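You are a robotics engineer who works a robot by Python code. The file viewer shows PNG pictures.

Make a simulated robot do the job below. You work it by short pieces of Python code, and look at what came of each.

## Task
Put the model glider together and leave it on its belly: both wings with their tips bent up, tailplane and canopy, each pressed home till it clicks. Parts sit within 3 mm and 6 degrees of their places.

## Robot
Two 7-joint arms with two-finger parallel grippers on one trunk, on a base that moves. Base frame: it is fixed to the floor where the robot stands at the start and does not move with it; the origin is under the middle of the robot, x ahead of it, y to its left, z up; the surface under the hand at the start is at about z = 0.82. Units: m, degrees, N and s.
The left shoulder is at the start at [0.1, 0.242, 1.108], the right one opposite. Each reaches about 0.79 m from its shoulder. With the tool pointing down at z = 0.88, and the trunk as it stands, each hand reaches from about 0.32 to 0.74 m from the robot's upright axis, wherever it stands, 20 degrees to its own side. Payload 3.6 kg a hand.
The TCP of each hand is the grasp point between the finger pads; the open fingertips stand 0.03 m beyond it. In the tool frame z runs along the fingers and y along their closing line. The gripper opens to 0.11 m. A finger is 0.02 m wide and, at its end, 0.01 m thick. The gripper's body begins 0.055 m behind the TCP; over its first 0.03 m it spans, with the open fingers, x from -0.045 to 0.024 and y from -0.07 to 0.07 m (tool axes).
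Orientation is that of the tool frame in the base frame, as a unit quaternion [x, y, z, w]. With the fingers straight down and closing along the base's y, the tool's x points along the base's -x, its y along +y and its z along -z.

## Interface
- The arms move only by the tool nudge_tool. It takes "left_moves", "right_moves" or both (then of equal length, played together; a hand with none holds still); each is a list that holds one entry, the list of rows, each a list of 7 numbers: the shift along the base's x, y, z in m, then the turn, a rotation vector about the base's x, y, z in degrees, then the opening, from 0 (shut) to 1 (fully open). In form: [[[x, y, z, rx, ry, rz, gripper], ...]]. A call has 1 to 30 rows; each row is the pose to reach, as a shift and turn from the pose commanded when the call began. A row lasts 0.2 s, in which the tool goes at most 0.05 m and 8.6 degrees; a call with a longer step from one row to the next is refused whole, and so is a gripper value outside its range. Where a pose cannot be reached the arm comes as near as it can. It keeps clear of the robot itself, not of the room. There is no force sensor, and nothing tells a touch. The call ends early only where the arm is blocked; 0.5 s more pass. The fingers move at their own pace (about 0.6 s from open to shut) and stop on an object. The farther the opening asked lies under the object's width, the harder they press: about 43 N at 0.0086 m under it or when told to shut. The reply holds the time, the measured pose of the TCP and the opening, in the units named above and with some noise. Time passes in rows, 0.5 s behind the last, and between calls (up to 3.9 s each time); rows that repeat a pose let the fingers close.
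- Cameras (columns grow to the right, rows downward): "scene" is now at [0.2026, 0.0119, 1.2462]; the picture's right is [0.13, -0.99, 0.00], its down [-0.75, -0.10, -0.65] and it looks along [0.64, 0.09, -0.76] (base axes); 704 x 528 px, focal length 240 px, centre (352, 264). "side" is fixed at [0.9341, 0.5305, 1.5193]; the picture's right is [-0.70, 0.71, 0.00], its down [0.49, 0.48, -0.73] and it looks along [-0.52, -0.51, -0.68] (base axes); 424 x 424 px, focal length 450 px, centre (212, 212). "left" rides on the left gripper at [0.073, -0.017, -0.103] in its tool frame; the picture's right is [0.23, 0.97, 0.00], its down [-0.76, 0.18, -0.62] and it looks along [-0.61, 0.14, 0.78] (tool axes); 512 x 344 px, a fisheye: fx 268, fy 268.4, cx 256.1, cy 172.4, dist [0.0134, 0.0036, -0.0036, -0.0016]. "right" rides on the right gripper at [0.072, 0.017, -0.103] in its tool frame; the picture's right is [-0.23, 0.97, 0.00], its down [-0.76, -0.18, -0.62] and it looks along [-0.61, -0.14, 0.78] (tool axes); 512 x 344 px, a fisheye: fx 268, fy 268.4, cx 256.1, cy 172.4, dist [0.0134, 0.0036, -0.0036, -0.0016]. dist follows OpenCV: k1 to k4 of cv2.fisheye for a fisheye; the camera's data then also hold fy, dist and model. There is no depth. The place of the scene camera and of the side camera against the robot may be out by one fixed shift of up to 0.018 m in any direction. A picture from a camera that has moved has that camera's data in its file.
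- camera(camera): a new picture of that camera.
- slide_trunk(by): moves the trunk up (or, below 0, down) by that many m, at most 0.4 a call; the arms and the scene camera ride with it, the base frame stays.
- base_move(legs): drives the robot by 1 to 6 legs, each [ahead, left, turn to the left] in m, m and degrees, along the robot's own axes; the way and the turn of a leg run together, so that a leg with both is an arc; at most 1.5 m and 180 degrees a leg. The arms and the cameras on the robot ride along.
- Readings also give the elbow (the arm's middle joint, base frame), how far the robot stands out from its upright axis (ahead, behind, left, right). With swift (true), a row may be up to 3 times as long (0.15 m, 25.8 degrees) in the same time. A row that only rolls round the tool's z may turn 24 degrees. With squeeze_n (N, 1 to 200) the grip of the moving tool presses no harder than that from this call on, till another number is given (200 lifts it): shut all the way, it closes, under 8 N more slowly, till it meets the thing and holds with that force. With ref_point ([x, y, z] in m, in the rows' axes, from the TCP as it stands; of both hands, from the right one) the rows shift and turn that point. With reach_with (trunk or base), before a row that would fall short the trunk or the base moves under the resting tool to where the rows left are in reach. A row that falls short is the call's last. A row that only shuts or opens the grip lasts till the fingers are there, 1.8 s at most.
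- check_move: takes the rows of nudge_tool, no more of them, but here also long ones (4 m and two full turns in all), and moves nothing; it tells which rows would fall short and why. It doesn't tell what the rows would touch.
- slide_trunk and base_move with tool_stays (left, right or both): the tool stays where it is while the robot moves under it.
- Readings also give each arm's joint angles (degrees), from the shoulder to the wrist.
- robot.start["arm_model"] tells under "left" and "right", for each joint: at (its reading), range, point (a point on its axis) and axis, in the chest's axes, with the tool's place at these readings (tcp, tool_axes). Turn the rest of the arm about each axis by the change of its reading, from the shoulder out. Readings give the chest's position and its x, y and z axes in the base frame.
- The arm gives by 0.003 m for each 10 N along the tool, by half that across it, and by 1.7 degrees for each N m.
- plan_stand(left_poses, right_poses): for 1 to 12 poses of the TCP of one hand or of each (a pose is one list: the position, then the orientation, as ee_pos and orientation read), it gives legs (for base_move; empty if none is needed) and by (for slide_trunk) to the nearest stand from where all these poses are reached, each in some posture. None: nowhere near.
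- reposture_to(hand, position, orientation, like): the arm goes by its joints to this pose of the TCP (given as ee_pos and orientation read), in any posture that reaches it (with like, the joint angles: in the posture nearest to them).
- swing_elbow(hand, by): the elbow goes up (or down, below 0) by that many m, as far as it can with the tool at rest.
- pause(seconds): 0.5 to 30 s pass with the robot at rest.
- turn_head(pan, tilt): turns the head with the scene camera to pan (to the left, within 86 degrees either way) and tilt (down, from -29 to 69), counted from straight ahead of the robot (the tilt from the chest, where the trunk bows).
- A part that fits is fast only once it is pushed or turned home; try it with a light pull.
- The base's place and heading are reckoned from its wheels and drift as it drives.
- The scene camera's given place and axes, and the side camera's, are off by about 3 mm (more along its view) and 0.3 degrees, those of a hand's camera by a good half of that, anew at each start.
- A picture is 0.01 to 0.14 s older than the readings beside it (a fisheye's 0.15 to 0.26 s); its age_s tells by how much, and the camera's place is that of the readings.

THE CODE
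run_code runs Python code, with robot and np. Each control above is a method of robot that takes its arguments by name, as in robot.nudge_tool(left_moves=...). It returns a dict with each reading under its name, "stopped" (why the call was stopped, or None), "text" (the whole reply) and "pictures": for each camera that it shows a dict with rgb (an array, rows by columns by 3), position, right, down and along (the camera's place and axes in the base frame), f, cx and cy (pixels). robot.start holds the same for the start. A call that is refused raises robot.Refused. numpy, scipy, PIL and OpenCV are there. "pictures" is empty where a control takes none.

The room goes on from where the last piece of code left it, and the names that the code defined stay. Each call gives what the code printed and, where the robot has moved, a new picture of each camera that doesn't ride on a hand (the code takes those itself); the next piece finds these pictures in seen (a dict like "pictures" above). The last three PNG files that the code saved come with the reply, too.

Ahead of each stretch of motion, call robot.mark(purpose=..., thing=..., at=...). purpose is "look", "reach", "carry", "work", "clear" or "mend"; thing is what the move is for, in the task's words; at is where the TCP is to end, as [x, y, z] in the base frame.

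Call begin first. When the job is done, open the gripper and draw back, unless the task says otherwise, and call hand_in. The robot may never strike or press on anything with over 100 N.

Request:
begin()

```text
The code runs in /workdir/runs/start0.
time_s: 0.0
left_ee_pos: [0.4293, 0.2349, 1.1012]
left_orientation: [0.0, 1.0, 0.0, 0.0]
left_finger_gap: 0.11
left_joint angles: [135.5, 52.6, -94.4, 113.6, 162.1, -126.9, 108.1]
left_elbow: [0.2806, 0.4738, 1.2194]
right_ee_pos: [0.4382, -0.1042, 1.1793]
right_orientation: [0.0, 1.0, 0.0, 0.0]
right_finger_gap: 0.11
right_joint angles: [145.4, 27.1, -96.4, 94.8, -94.6, 124.4, -154.4]
right_elbow: [0.3152, -0.3625, 1.3018]
trunk travel left (down, up): [-0.225, 0.538]
robot x, y, heading: [-0.0036, -0.0003, -0.1]
stands out: [0.494, 0.279, 0.537, 0.423]
chest position: [0.0796, 0.0002, 1.1117]
chest axes: [[0.9747, 0.0, -0.2234], [0.0, 1.0, -0.0001], [0.2234, 0.0001, 0.9747]]
head pan, tilt: [7.6, 49.4]
at 0 s; pictures: scene, side
```

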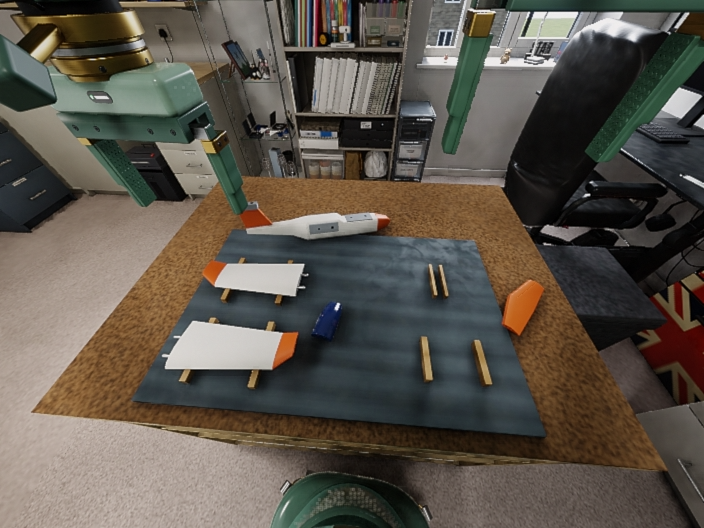

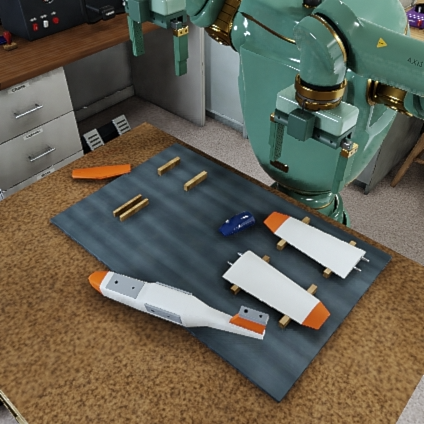

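```python
import numpy as np, cv2
from PIL import Image
print(robot.start.keys())
print(robot.start['arm_model'])
P={}
for c in ['scene','side','left','right']:
    r=robot.camera(camera=c)
    P[c]=r['pictures'][c]
    print(c,{k:(v if k!='rgb' else v.shape) for k,v in P[c].items()})
def crop(pic,x0,y0,x1,y1,s,name):
    im=Image.fromarray(pic['rgb'][y0:y1,x0:x1]).resize(((x1-x0)*s,(y1-y0)*s),Image.BICUBIC); im.save(name)
crop(P['scene'],130,180,570,450,3,'a.png')
crop(P['side'],40,120,400,410,4,'b.png')
Image.fromarray(np.vstack([P['left']['rgb'],P['right']['rgb']])).resize((1024,1376),Image.BICUBIC).save('c.png')
```

```text
dict_keys(['stopped', 'text', 'time_s', 'left_ee_pos', 'left_orientation', 'left_finger_gap', 'left_joint angles', 'left_elbow', 'right_ee_pos', 'right_orientation', 'right_finger_gap', 'right_joint angles', 'right_elbow', 'trunk travel left (down, up)', 'robot x, y, heading', 'stands out', 'chest position', 'chest axes', 'head pan, tilt', 'pictures', 'arm_model'])
{'left': {'at': [135.51, 52.58, -94.44, 113.62, 162.05, -126.9, 108.13], 'range': [[-66.0, 170.0], [-23.0, 147.0], [-147.0, 147.0], [2.0, 144.0], [-164.0, 164.0], [-164.0, 164.0], [-172.0, 172.0]], 'point': [[0.0193, 0.1736, 0.0002], [0.0193, 0.2416, 0.0002], [0.0591, 0.316, 0.0408], [0.1698, 0.4718, 0.1504], [0.2241, 0.4054, 0.1951], [0.3001, 0.2344, 0.2528], [0.3124, 0.2344, 0.1991]], 'axis': [[0.0, -1.0, -0.0001], [-0.7138, -0.0001, 0.7003], [-0.4255, -0.7942, -0.4338], [0.6686, 0.0471, -0.7421], [-0.3882, 0.8733, -0.2944], [-0.9142, 0.2686, 0.3034], [-0.2236, 0.0002, 0.9747]], 'slides': [False, False, False, False, False, False, False], 'tcp': [0.3426, 0.2344, 0.0676], 'tool_axes': [[-0.9747, -0.001, -0.2236], [-0.001, 1.0, -0.0004], [0.2236, -0.0002, -0.9747]]}, 'right': {'at': [145.41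, 27.07, -96.35, 94.77, -94.58, 124.4, -154.43], 'range': [[-66.0, 170.0], [-23.0, 147.0], [-147.0, 147.0], [2.0, 144.0], [-164.0, 164.0], [-164.0, 164.0], [-172.0, 172.0]], 'point': [[0.0193, -0.1738, 0.0001], [0.0193, -0.2418, 0.0001], [0.0666, -0.2844, 0.0688], [0.187, -0.358, 0.238], [0.2306, -0.2843, 0.2829], [0.2902, -0.1042, 0.3314], [0.3025, -0.1042, 0.2778]], 'axis': [[0.0, -1.0, -0.0001], [0.8236, 0.0001, -0.5672], [0.505, -0.4552, 0.7333], [-0.79, 0.0984, 0.6052], [0.3045, 0.9197, 0.2478], [-0.2525, 0.7812, -0.5709], [0.2233, 0.0001, -0.9748]], 'slides': [False, False, False, False, False, False, False], 'tcp': [0.3326, -0.1042, 0.1462], 'tool_axes': [[-0.9748, 0.0001, -0.2233], [0.0001, 1.0, 0.0002], [0.2233, 0.0001, -0.9748]]}}
scene {'position': array([0.2026, 0.0119, 1.2462]), 'right': array([ 0.1323, -0.9912,  0.    ]), 'down': array([-0.7527, -0.1005, -0.6506]), 'along': array([ 0.6449,  0.0861, -0.7594]), 'f': 240.0, 'cx': 352.0, 'cy': 264.0, 'age_s': 0.044, 'rgb': (528, 704, 3)}
side {'position': array([0.9341, 0.5305, 1.5193]), 'right': array([-0.7008,  0.7134,  0.    ]), 'down': array([ 0.4864,  0.4778, -0.7315]), 'along': array([-0.5218, -0.5126, -0.6819]), 'f': 449.5, 'cx': 212.0, 'cy': 212.0, 'age_s': 0.05, 'rgb': (424, 424, 3)}
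left {'position': array([0.3578, 0.2168, 1.2048]), 'right': array([-2.298e-01,  9.732e-01,  8.000e-04]), 'down': array([0.7616, 0.1793, 0.6228]), 'along': array([ 0.606 ,  0.1438, -0.7823]), 'f': 268.0, 'cx': 256.1, 'cy': 172.4, 'fy': 268.4, 'dist': array([ 0.0134,  0.0036, -0.0036, -0.0016]), 'model': 'fisheye', 'age_s': 0.206, 'rgb': (344, 512, 3)}
right {'position': array([ 0.3657, -0.0862,  1.2832]), 'right': array([ 2.290e-01,  9.734e-01, -2.000e-04]), 'down': array([ 0.7624, -0.1792,  0.6218]), 'along': array([ 0.6053, -0.1425, -0.7832]), 'f': 268.0, 'cx': 256.1, 'cy': 172.4, 'fy': 268.4, 'dist': array([ 0.0134,  0.0036, -0.0036, -0.0016]), 'model': 'fisheye', 'age_s': 0.179, 'rgb': (344, 512, 3)}
at 0 s; pictures: a.png, b.png, c.png
```

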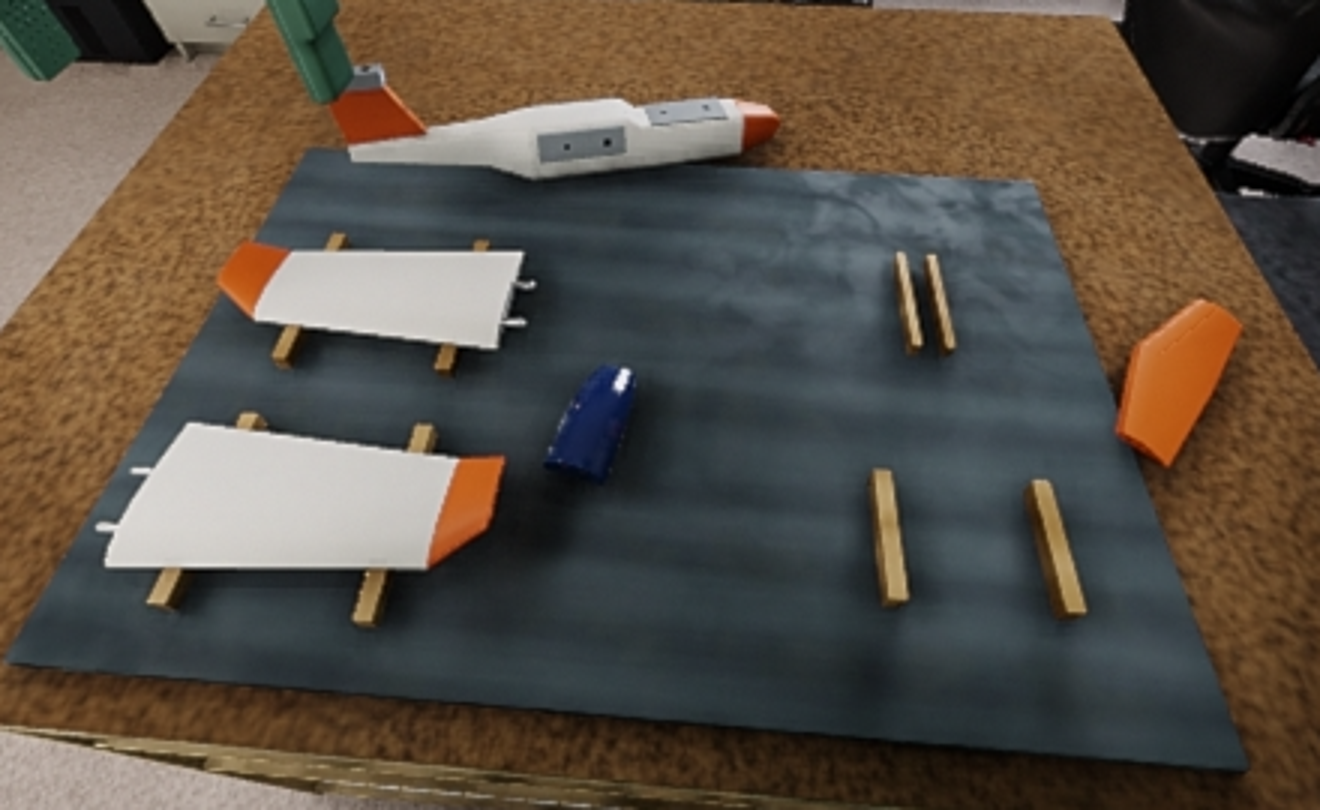

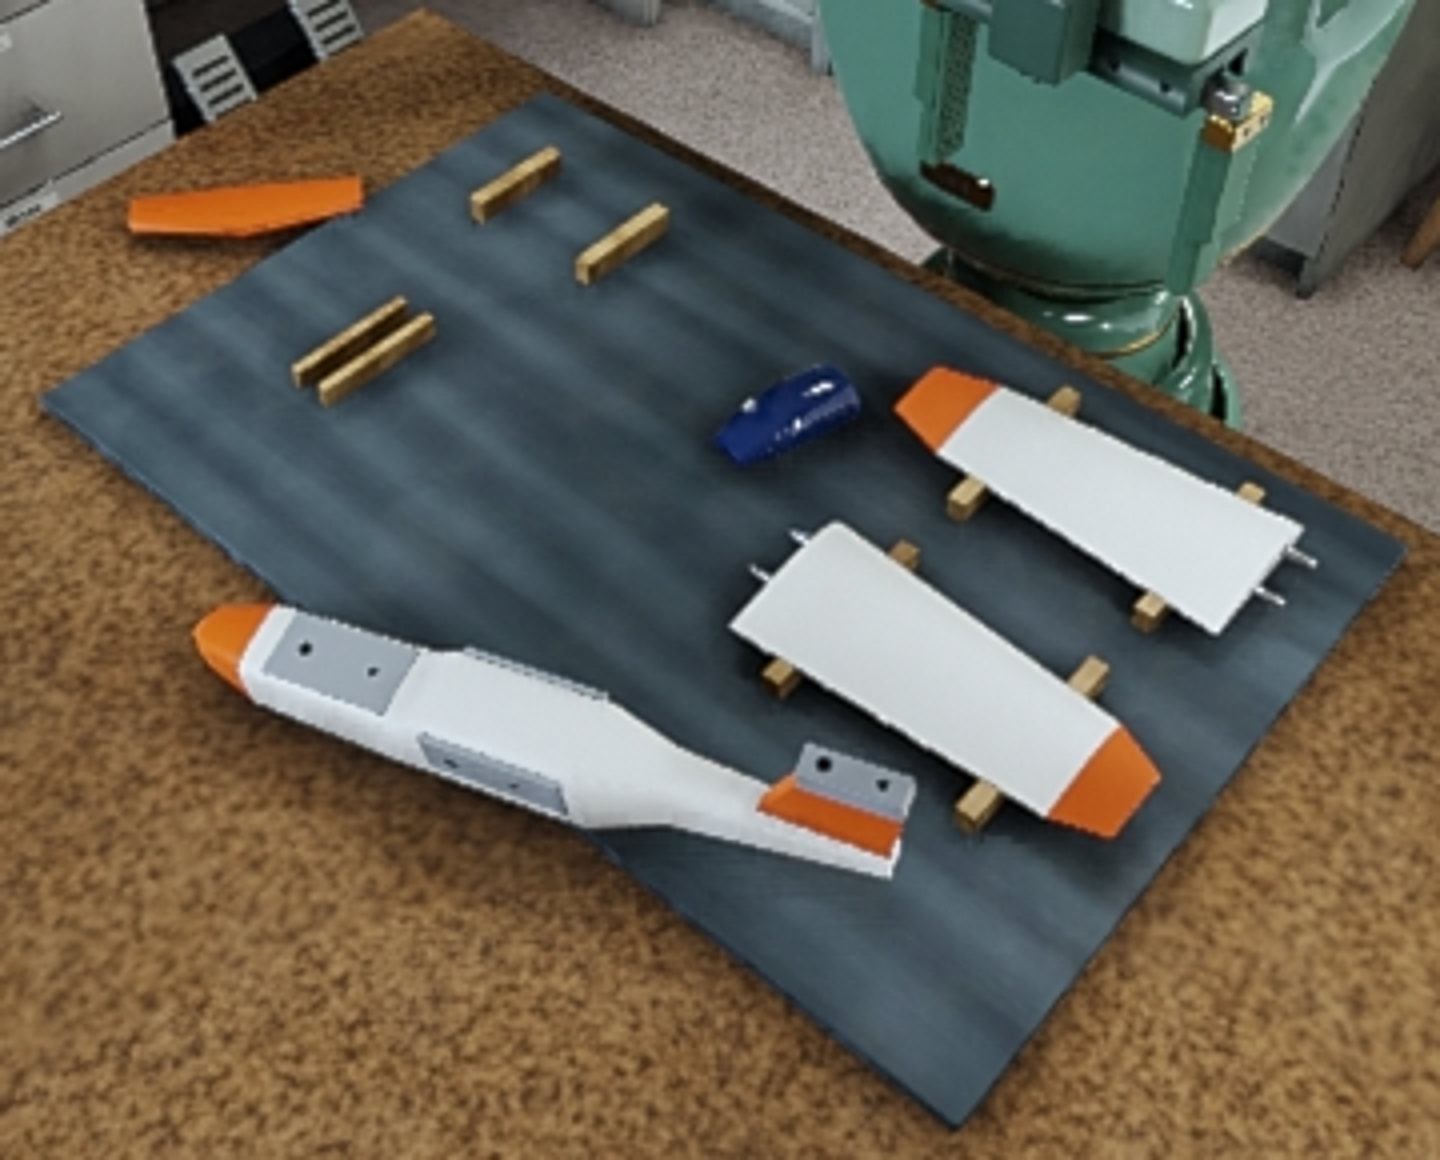

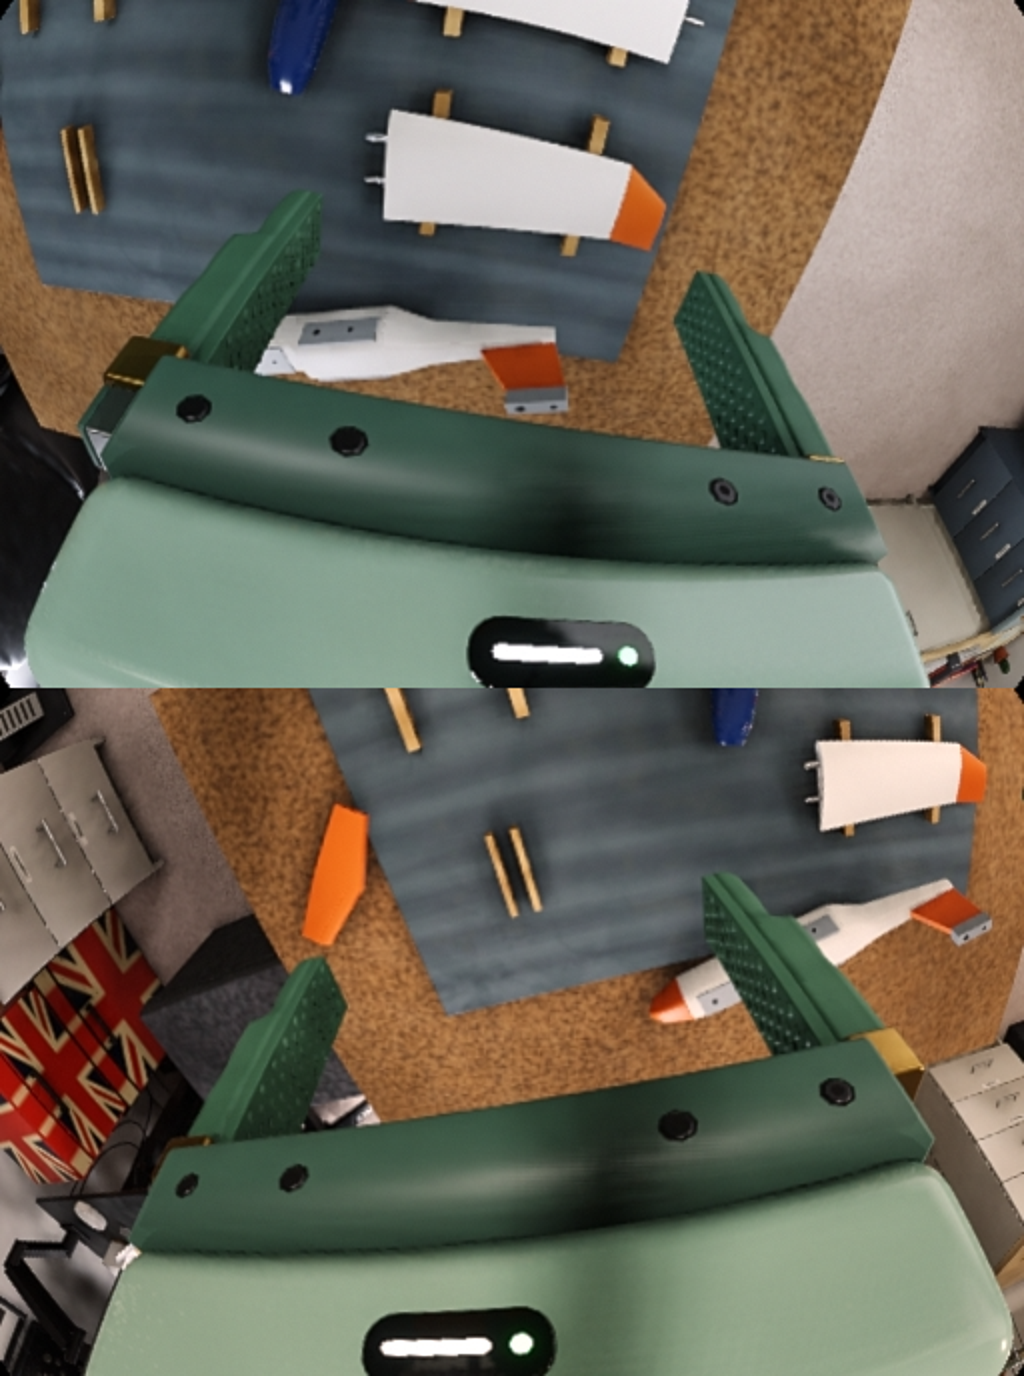

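```python
from scipy.spatial.transform import Rotation as Rot
from scipy.optimize import least_squares
from PIL import ImageDraw
def snap(c,n=6):
    ps=[robot.camera(camera=c)['pictures'][c] for i in range(n)]
    p=dict(ps[-1]); p['rgb']=np.mean([q['rgb'].astype(float) for q in ps],0).round().astype(np.uint8)
    for k in ['position','right','down','along']: p[k]=np.mean([q[k] for q in ps],0)
    return p
def camR(p):
    M=np.array([p['right'],p['down'],p['along']]).T
    U,S,Vt=np.linalg.svd(M); return U@Vt
def proj(p,X):
    X=np.atleast_2d(np.array(X,float)); c=(X-p['position'])@camR(p)
    if p.get('model')=='fisheye':
        r=np.hypot(c[:,0],c[:,1]); th=np.arctan2(r,c[:,2]); k=p['dist']
        td=th*(1+k[0]*th**2+k[1]*th**4+k[2]*th**6+k[3]*th**8)
        s=td/np.maximum(r,1e-12)
        return np.c_[p['f']*c[:,0]*s+p['cx'],p['fy']*c[:,1]*s+p['cy']]
    return np.c_[p['f']*c[:,0]/c[:,2]+p['cx'],p['f']*c[:,1]/c[:,2]+p['cy']]
def ray(p,uv):
    u,v=uv
    if p.get('model')=='fisheye':
        x=(u-p['cx'])/p['f']; y=(v-p['cy'])/p['fy']; td=np.hypot(x,y); th=td; k=p['dist']
        for i in range(20): th=td/(1+k[0]*th**2+k[1]*th**4+k[2]*th**6+k[3]*th**8)
        d=np.array([np.sin(th)*x/max(td,1e-12),np.sin(th)*y/max(td,1e-12),np.cos(th)])
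    else:
        d=np.array([(u-p['cx'])/p['f'],(v-p['cy'])/p['f'],1]); d/=np.linalg.norm(d)
    return camR(p)@d
def onz(p,uv,z):
    d=ray(p,uv); return p['position']+d*(z-p['position'][2])/d[2]
def tri(obs):
    A=np.zeros((3,3)); b=np.zeros(3)
    for p,uv in obs:
        d=ray(p,uv); M=np.eye(3)-np.outer(d,d); A+=M; b+=M@p['position']
    X=np.linalg.solve(A,b)
    return X,[np.round(proj(p,X)[0]-uv,1).tolist() for p,uv in obs]
def zoom(p,x0,y0,x1,y1,s,name=None,pts=None,lines=None,gam=1.0,step=10):
    a=p['rgb'][y0:y1,x0:x1]
    if gam!=1: a=(255*(a/255.)**gam).astype(np.uint8)
    im=Image.fromarray(a).resize(((x1-x0)*s,(y1-y0)*s),Image.LANCZOS); d=ImageDraw.Draw(im)
    # pixel coordinate convention: integer = pixel centre
    T=lambda u,v:((u-x0+.5)*s,(v-y0+.5)*s)
    for u in range(-(-x0//step)*step,x1,step):
        x,_=T(u,0); d.line([x,0,x,8],fill=(255,255,0)); d.text((x+2,8),str(u),fill=(255,255,0))
    for v in range(-(-y0//step)*step,y1,step):
        _,y=T(0,v); d.line([0,y,8,y],fill=(255,255,0)); d.text((10,y-5),str(v),fill=(255,255,0))
    if pts is not None:
        for u,v in proj(p,pts):
            x,y=T(u,v); d.line([x-5,y,x+5,y],fill=(255,0,255)); d.line([x,y-5,x,y+5],fill=(255,0,255))
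    if lines is not None:
        for L in lines:
            L=np.array(L); Q=np.vstack([np.linspace(L[i],L[i+1],8) for i in range(len(L)-1)])
            d.line([T(*q) for q in proj(p,Q)],fill=(0,255,0))
    if name: im.save(name)
    return im
def hcat(ims,name):
    W=sum(i.width for i in ims); H=max(i.height for i in ims); o=Image.new('RGB',(W,H)); x=0
    for i in ims: o.paste(i,(x,0)); x+=i.width
    o.save(name); return o
def vcat(ims,name):
    W=max(i.width for i in ims); H=sum(i.height for i in ims); o=Image.new('RGB',(W,H)); y=0
    for i in ims: o.paste(i,(0,y)); y+=i.height
    o.save(name); return o
np.set_printoptions(precision=4,suppress=True,linewidth=150)
P0={c:snap(c,8) for c in ['scene','side','left','right']}
zoom(P0['scene'],230,190,400,250,8,'a.png')
zoom(P0['side'],80,255,280,350,7,'b.png')
vcat([zoom(P0['left'],115,135,300,215,7),zoom(P0['right'],315,85,505,175,7)],'c.png')
```

```text
at 0 s; pictures: a.png, b.png, c.png
```

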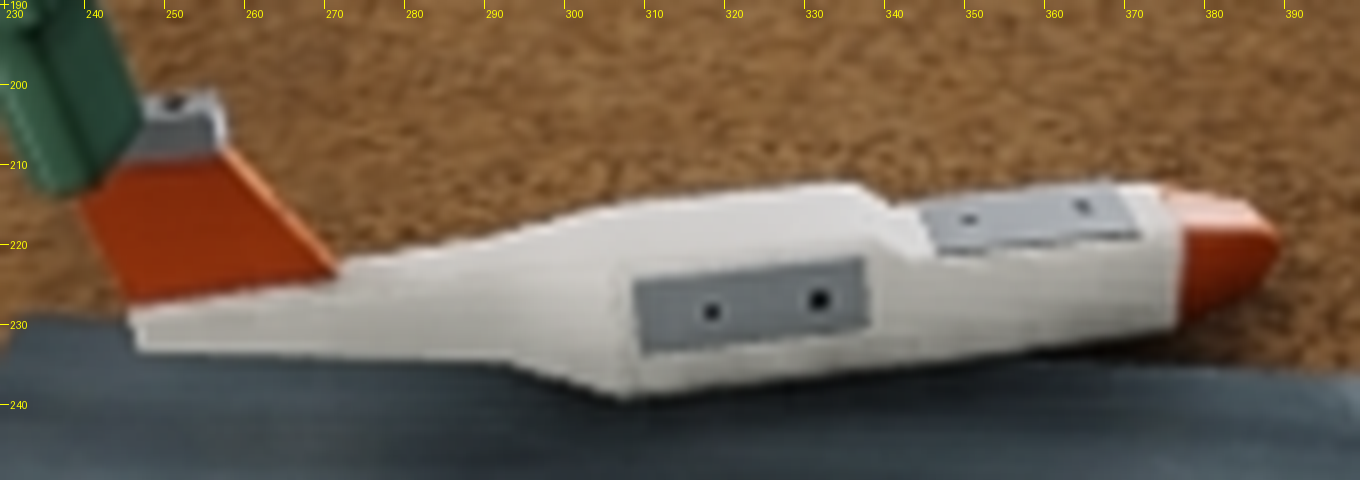

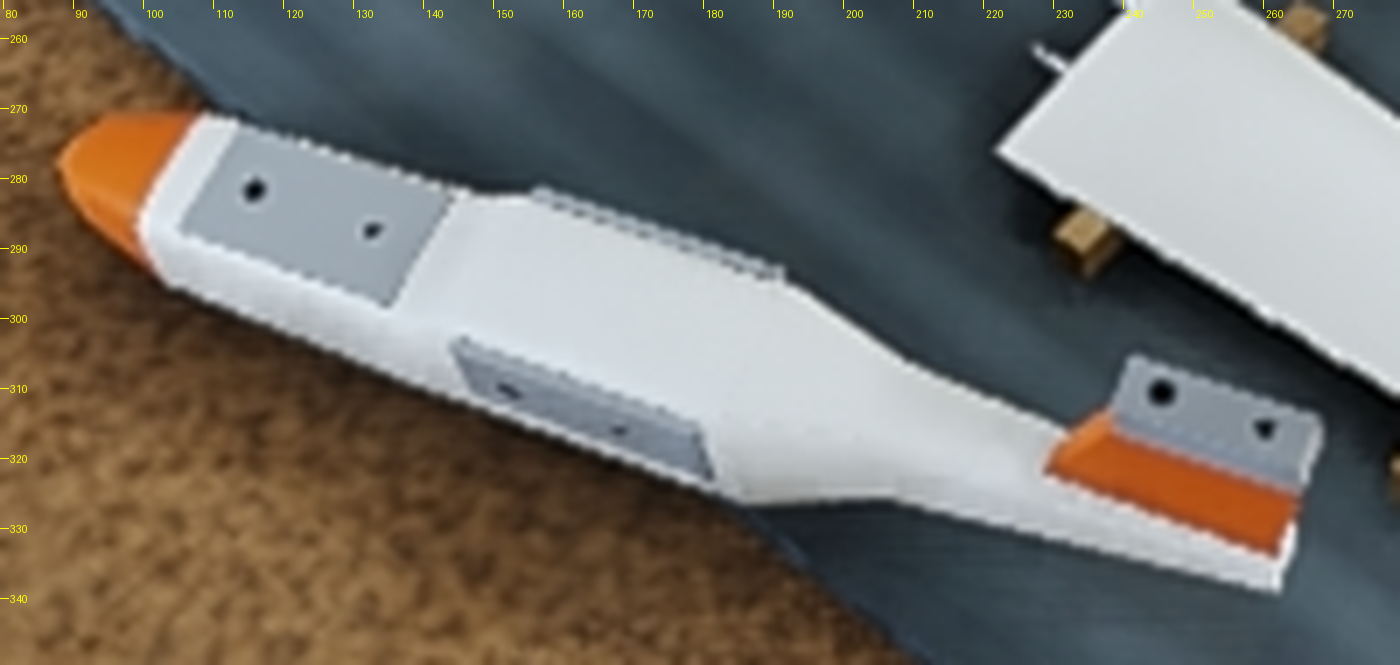

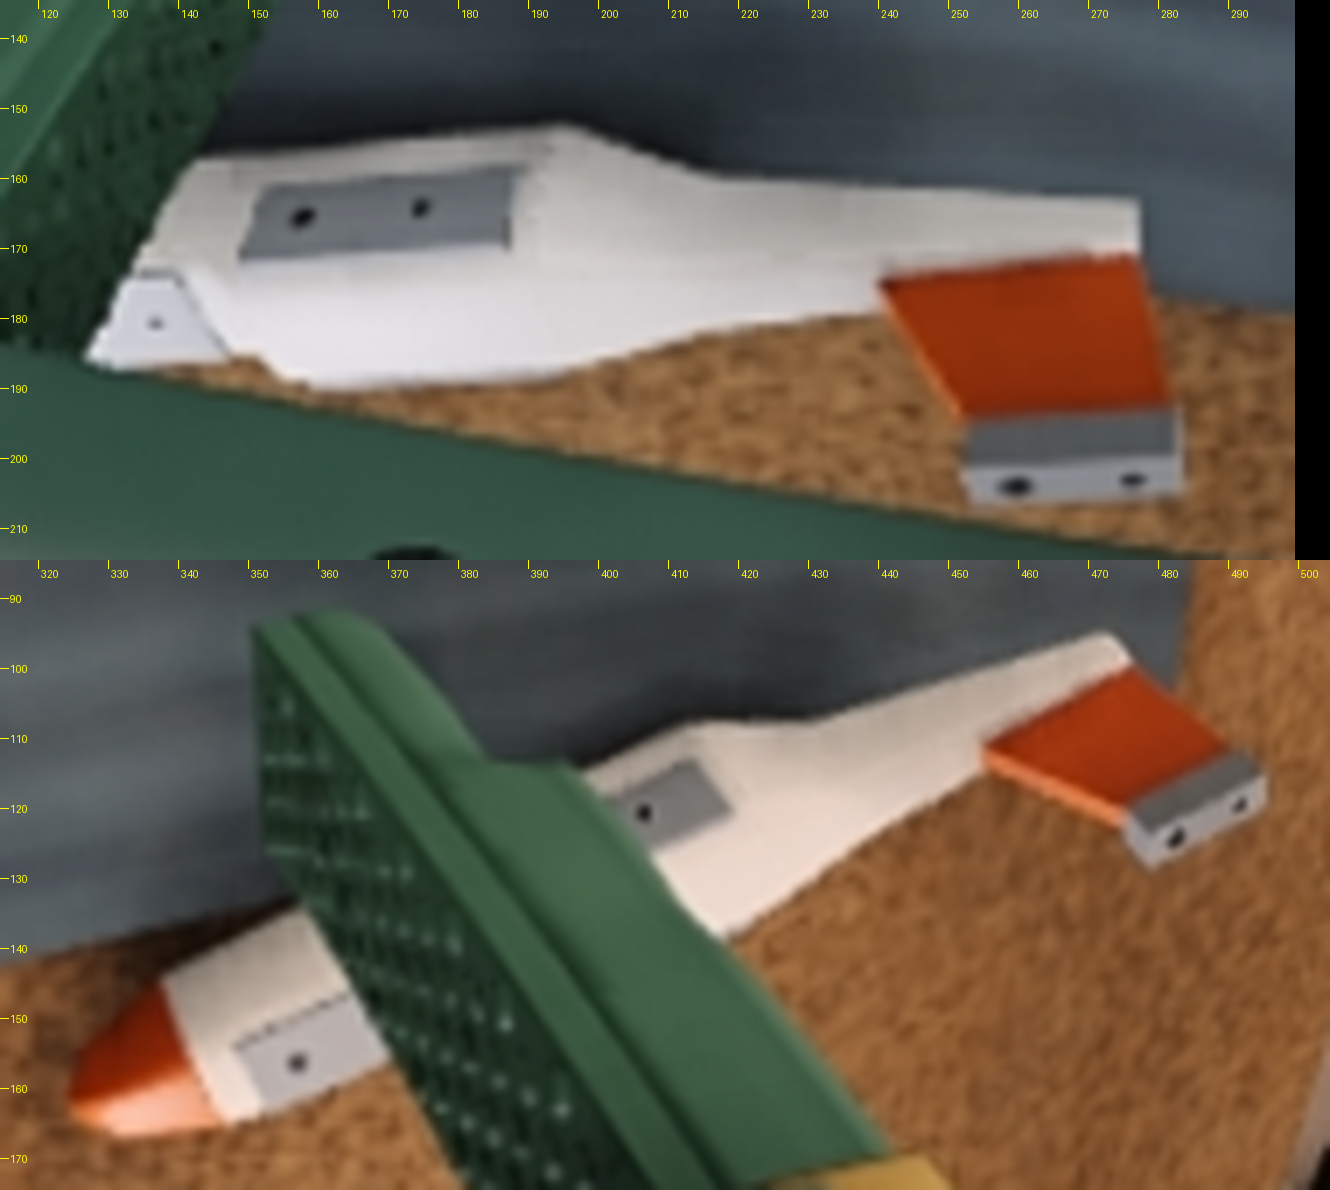

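```python
zoom(P0['scene'],150,250,350,395,7,'a.png')
zoom(P0['side'],210,200,380,340,8,'b.png')
vcat([zoom(P0['left'],125,0,360,135,6),zoom(P0['right'],345,0,505,85,7)],'c.png')
```

```text
at 0 s; pictures: a.png, b.png, c.png
```

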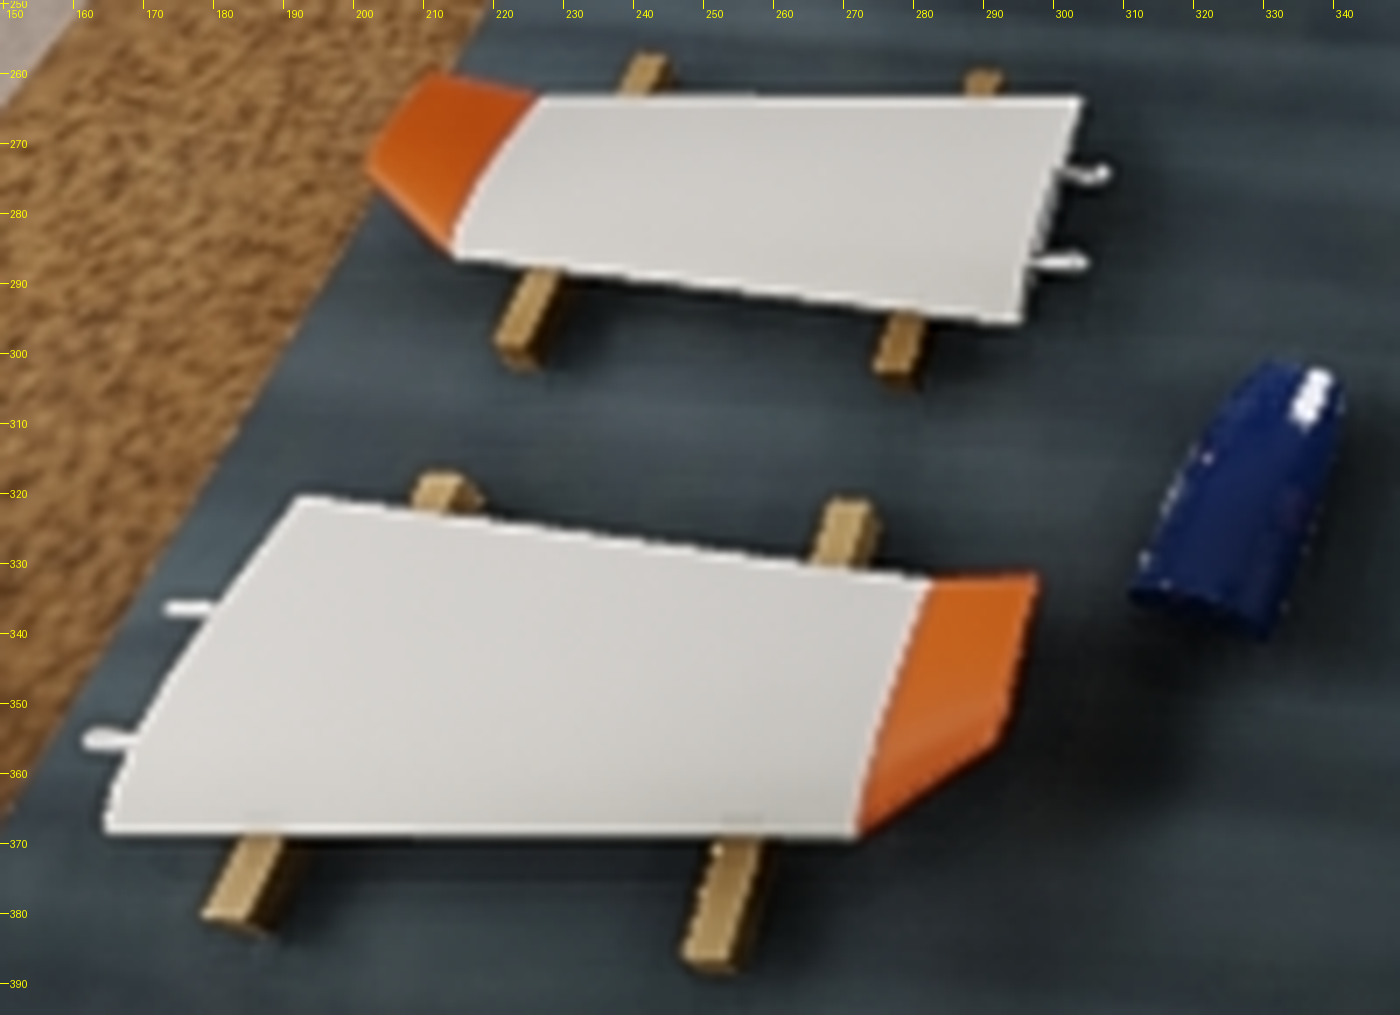

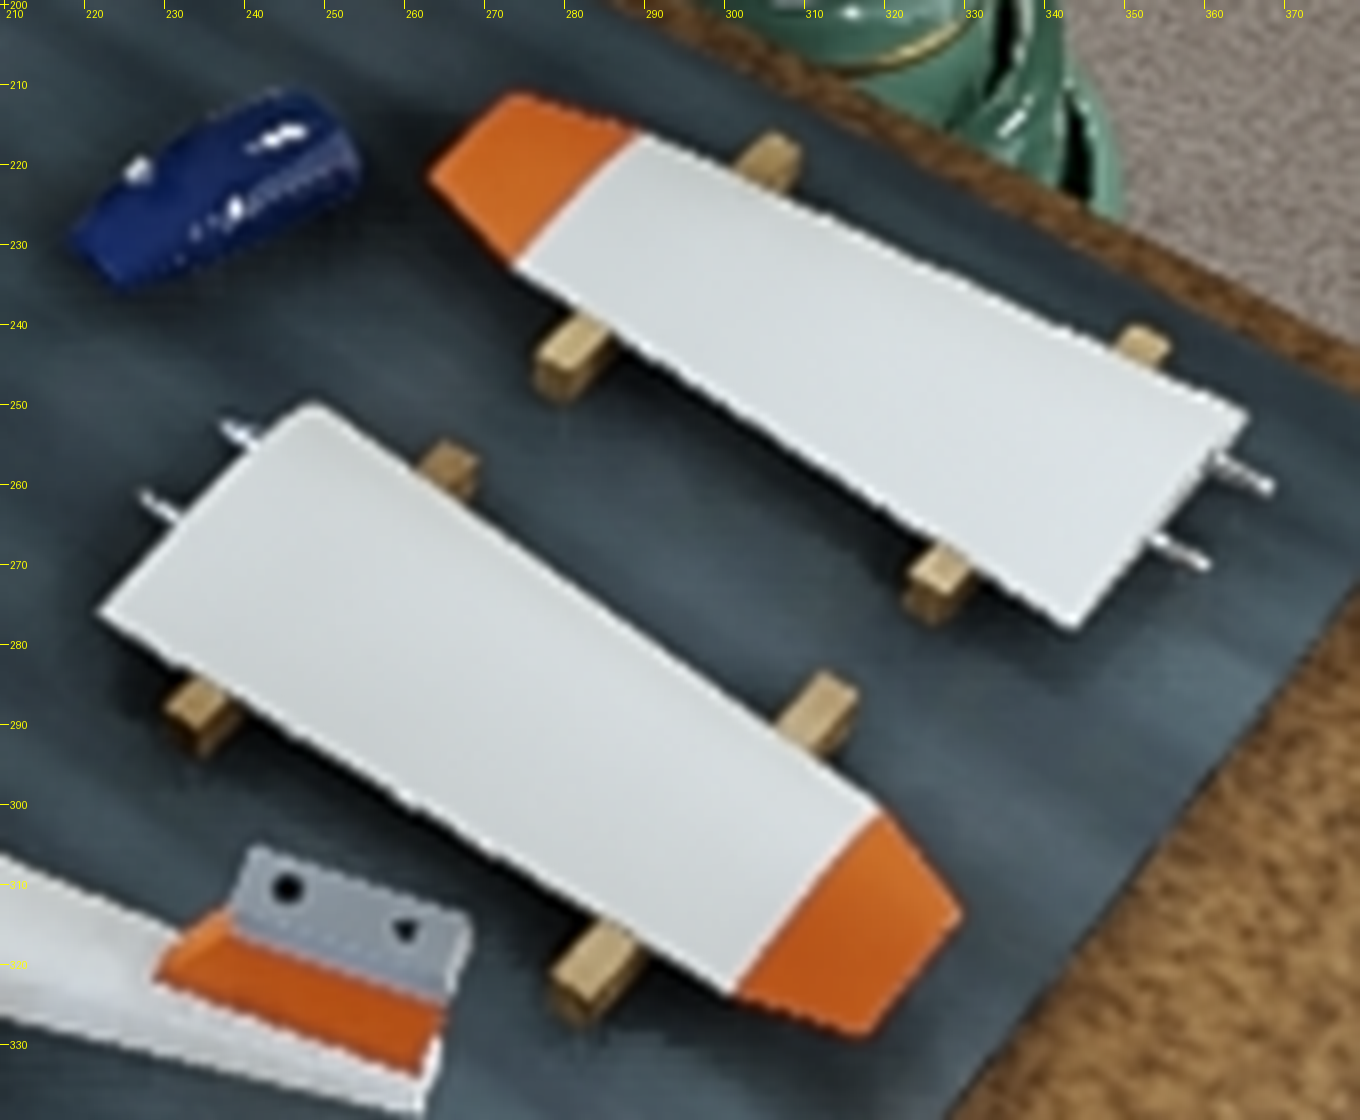

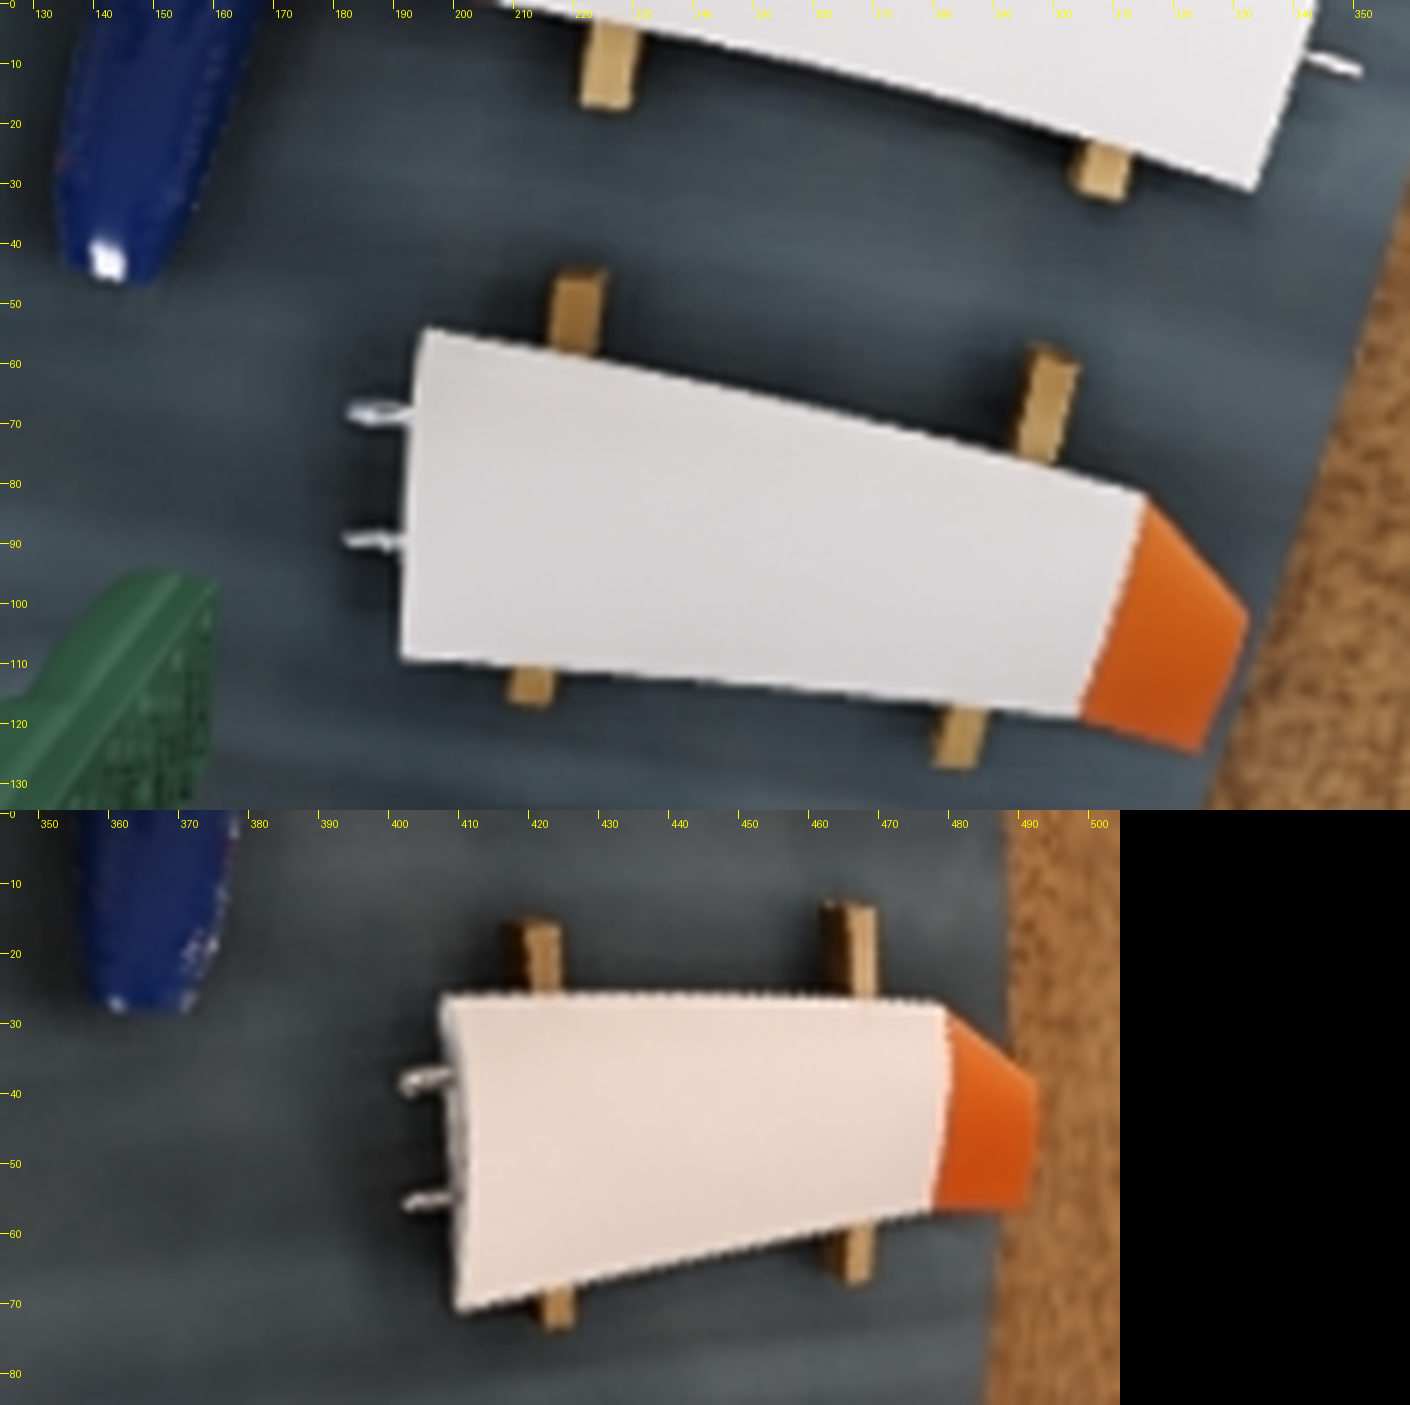

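```python
hcat([zoom(P0['scene'],490,270,555,345,9),zoom(P0['right'],140,50,200,135,9)],'a.png')
vcat([zoom(P0['side'],62,150,190,230,9),zoom(P0['side'],210,203,270,245,14,gam=.6)],'b.png')
hcat([zoom(P0['scene'],302,295,350,348,12,gam=.6),zoom(P0['left'],125,0,180,55,12,gam=.6)],'c.png')
```

```text
at 0 s; pictures: a.png, b.png, c.png
```

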